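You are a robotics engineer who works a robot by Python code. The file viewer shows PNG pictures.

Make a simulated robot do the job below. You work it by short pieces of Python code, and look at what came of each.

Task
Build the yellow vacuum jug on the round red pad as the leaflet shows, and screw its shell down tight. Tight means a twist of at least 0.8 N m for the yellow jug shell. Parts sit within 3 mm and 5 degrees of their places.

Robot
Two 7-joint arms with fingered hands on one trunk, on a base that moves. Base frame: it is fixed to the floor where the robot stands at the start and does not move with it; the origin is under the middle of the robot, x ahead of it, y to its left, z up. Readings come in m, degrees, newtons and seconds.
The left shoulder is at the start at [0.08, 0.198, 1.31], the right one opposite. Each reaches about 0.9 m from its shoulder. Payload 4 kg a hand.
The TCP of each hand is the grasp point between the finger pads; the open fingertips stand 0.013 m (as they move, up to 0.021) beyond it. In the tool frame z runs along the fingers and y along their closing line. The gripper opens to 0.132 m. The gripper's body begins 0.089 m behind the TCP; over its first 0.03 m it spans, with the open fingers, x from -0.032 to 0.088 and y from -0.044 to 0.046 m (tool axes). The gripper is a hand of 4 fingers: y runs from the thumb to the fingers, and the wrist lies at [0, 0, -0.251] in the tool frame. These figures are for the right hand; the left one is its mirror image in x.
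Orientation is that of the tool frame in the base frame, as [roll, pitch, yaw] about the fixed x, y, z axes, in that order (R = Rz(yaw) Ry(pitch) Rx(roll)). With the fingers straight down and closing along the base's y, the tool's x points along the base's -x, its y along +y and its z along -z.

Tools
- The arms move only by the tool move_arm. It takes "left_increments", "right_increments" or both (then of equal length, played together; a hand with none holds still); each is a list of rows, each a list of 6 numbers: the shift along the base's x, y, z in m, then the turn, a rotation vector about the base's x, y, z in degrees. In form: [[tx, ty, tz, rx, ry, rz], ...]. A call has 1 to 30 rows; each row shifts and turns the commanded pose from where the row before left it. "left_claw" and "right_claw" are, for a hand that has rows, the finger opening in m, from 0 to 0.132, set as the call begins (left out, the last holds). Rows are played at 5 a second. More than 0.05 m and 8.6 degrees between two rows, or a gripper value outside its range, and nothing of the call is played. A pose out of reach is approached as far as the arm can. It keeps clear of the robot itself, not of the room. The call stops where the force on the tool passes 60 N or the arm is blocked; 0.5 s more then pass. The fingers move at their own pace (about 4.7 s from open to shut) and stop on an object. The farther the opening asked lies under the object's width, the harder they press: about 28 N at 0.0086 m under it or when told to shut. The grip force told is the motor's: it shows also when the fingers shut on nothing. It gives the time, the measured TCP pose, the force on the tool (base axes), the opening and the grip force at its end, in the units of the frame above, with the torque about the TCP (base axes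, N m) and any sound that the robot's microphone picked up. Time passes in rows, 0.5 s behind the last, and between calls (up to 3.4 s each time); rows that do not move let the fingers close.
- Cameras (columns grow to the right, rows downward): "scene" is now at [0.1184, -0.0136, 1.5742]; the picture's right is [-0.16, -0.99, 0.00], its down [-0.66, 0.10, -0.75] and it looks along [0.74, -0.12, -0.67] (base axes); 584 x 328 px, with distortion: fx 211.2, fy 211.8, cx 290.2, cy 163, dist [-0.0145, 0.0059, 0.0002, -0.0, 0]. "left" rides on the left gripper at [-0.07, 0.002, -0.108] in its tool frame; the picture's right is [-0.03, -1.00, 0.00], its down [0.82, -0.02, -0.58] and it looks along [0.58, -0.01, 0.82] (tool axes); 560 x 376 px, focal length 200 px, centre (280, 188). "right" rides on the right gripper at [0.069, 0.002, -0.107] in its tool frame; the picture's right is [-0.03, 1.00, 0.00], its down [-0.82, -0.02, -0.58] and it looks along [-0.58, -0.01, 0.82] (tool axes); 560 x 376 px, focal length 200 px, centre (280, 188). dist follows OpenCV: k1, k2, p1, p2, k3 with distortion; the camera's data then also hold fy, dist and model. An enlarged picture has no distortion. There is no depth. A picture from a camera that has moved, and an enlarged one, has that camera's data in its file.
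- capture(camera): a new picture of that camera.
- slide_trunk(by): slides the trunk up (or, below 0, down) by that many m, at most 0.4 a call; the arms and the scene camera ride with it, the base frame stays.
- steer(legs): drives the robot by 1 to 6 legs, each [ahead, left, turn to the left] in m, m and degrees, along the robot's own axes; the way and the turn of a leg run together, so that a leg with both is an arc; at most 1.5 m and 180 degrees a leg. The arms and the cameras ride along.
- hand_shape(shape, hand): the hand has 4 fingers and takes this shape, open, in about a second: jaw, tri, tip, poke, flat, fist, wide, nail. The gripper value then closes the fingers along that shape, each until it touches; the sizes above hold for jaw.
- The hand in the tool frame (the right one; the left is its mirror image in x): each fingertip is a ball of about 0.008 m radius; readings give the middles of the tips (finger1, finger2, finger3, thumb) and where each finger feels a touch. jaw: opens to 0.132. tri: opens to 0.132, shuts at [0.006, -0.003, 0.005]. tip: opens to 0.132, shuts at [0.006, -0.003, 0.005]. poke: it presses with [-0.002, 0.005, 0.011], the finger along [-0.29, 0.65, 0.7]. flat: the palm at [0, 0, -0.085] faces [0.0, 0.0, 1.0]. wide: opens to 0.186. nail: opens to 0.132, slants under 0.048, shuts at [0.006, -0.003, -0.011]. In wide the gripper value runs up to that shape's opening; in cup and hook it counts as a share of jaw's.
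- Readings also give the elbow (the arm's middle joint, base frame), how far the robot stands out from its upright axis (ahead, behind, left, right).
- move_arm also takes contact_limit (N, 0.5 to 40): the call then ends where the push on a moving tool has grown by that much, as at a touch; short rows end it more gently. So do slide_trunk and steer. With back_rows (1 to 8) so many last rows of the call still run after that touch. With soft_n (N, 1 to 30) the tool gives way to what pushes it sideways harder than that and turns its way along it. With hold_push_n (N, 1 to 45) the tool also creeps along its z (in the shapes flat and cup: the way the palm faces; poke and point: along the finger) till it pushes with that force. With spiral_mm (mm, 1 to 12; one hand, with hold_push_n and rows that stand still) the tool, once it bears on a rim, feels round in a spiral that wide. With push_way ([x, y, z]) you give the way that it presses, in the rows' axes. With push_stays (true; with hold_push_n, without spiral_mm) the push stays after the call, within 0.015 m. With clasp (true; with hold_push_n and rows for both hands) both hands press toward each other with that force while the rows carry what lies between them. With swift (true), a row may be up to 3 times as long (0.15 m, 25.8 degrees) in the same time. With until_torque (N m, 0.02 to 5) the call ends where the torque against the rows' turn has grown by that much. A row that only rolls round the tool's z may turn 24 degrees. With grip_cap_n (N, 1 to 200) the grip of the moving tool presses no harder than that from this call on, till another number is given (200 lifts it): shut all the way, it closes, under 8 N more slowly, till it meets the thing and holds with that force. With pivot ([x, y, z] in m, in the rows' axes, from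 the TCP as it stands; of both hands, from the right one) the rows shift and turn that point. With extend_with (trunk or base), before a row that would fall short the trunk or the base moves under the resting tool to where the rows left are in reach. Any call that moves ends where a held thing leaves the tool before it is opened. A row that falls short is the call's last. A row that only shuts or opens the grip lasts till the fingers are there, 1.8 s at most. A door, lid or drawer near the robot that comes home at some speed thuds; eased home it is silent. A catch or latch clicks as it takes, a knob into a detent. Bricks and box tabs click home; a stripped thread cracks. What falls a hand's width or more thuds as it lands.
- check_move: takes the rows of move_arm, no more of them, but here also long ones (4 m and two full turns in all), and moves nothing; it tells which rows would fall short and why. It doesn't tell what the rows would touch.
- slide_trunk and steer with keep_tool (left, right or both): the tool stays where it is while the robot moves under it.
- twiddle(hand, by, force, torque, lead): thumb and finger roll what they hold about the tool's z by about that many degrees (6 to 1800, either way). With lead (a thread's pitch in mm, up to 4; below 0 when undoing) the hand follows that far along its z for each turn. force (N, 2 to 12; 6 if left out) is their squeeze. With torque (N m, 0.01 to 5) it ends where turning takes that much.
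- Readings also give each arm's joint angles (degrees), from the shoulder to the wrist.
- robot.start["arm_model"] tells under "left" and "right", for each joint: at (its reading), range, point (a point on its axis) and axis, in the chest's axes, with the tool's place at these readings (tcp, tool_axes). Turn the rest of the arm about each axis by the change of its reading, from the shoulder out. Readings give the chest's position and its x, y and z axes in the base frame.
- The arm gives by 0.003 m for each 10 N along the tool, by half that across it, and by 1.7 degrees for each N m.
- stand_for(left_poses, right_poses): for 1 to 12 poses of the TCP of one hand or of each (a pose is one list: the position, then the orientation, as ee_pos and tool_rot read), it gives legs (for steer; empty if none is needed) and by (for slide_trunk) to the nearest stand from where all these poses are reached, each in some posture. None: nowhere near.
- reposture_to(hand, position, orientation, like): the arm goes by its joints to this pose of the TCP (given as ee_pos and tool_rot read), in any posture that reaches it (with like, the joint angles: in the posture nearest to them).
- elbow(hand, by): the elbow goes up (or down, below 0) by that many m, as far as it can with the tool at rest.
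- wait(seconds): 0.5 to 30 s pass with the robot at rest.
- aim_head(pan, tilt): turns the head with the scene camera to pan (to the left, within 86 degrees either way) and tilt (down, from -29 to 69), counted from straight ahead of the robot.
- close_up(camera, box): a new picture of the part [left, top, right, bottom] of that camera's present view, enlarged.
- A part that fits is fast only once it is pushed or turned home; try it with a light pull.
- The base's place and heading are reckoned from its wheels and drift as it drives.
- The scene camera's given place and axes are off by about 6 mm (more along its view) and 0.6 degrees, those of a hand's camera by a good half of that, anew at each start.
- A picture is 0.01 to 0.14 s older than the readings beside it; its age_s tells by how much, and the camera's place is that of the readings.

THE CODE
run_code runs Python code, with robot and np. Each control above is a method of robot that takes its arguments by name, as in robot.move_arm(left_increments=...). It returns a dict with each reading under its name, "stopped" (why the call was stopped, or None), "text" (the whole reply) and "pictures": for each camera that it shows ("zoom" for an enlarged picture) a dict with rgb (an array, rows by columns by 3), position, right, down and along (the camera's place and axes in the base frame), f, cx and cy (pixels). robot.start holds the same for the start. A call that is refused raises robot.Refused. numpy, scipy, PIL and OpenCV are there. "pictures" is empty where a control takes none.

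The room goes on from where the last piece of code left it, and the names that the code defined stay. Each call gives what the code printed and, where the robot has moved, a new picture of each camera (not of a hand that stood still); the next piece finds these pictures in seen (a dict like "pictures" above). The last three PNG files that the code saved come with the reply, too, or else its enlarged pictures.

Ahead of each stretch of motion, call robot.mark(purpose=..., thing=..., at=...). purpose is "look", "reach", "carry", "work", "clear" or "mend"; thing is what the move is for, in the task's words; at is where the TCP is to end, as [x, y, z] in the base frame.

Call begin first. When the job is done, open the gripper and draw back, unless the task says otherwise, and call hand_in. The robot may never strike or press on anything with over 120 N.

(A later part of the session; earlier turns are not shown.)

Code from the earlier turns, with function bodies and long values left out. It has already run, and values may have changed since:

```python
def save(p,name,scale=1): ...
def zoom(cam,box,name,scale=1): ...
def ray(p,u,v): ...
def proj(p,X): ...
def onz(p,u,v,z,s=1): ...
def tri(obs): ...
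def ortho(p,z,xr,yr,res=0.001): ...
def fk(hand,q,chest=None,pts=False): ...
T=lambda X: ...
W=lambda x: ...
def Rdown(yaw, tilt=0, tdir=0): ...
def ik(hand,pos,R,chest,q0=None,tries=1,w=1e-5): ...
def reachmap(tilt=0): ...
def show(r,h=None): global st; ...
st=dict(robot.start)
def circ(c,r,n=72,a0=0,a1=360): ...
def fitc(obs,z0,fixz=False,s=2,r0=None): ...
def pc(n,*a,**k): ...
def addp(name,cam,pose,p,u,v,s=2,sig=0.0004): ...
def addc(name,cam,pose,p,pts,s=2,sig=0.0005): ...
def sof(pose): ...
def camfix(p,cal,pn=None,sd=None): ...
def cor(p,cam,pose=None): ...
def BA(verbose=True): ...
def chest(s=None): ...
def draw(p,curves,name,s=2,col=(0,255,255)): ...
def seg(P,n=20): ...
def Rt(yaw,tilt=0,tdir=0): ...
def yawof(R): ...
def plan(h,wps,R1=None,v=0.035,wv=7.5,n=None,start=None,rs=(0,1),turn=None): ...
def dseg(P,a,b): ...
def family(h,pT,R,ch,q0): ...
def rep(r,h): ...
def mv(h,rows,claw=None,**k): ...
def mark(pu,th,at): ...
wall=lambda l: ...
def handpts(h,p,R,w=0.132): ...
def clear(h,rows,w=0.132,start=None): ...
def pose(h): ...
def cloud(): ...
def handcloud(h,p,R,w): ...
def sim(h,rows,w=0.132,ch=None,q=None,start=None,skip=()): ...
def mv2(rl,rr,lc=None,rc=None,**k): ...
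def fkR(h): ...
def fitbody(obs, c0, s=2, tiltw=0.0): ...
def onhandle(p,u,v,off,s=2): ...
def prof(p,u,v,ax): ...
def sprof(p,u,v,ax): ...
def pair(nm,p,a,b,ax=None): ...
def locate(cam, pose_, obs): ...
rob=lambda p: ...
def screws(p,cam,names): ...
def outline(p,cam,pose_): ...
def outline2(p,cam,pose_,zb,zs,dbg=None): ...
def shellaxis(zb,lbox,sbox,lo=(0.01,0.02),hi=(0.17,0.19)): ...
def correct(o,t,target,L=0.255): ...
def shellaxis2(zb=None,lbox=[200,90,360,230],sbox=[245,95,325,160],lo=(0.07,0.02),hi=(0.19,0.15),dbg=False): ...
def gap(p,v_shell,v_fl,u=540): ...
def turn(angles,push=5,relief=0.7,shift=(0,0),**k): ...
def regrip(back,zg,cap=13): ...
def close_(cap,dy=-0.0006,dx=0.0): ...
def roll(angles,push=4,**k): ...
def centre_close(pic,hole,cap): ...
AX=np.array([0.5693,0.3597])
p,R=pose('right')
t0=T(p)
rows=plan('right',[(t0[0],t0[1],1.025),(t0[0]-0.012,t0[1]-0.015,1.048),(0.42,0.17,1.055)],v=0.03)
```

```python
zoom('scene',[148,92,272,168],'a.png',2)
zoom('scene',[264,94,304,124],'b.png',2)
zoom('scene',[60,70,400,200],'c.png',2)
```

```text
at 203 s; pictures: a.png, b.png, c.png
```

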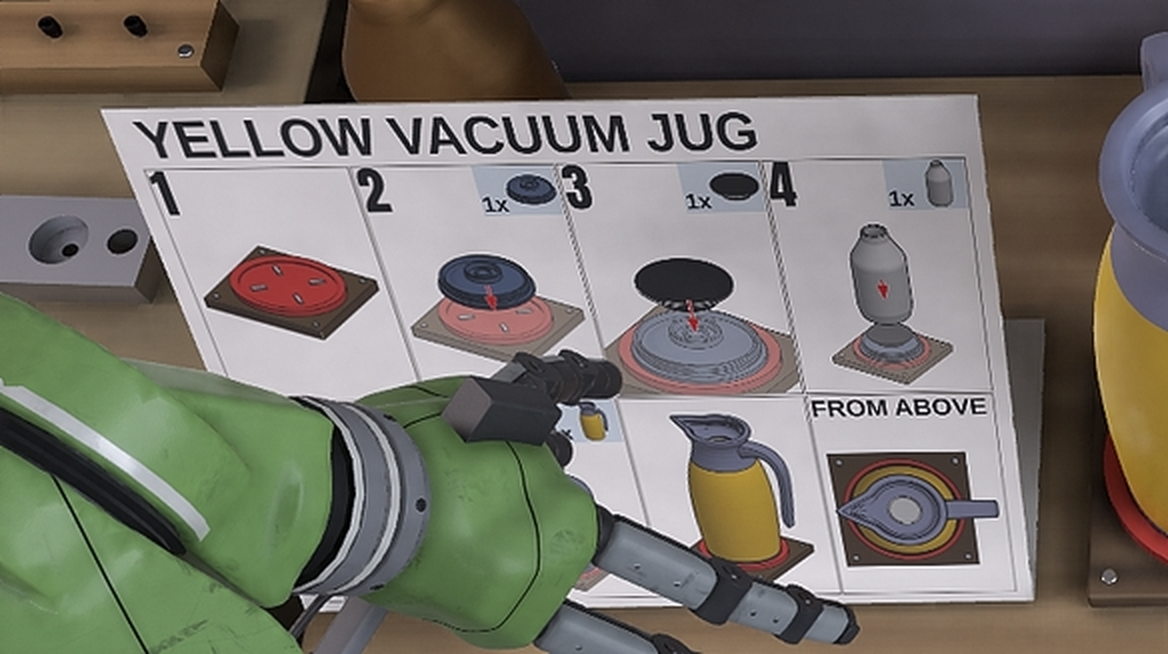

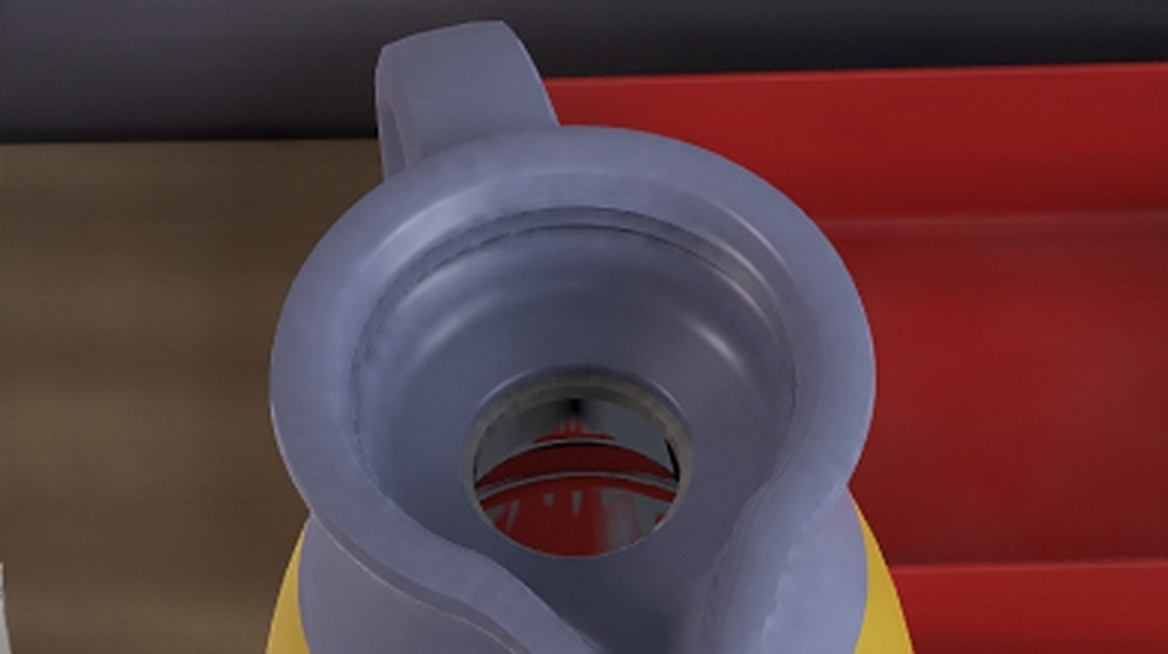

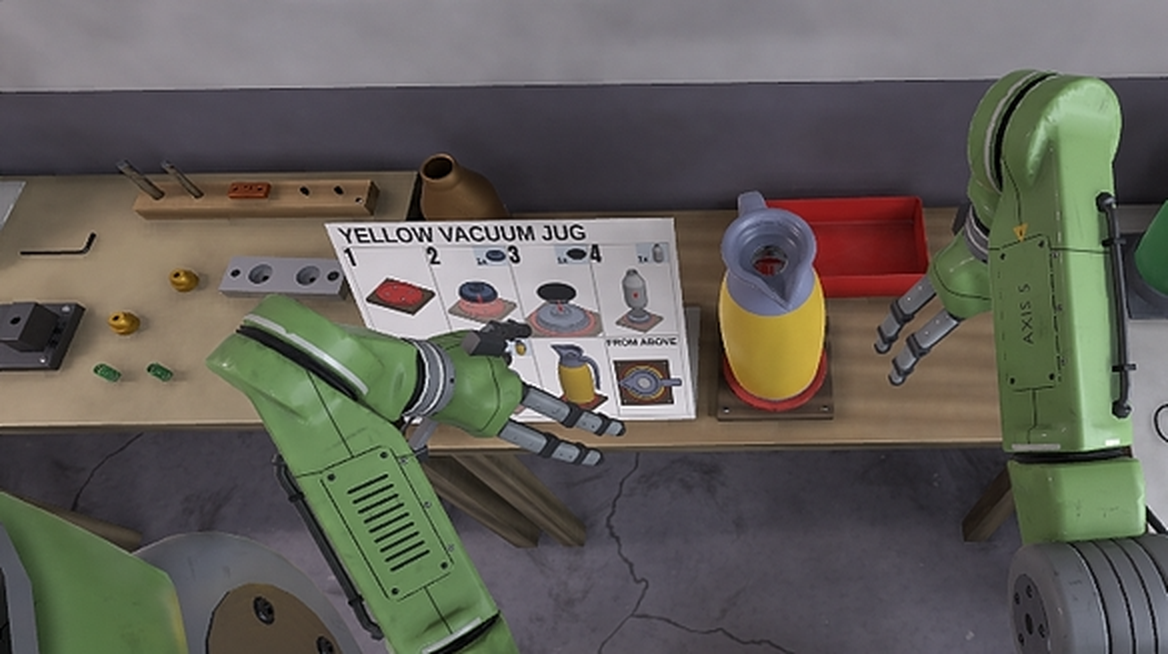

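Request:
hand_in()

```text
Handed in.
```

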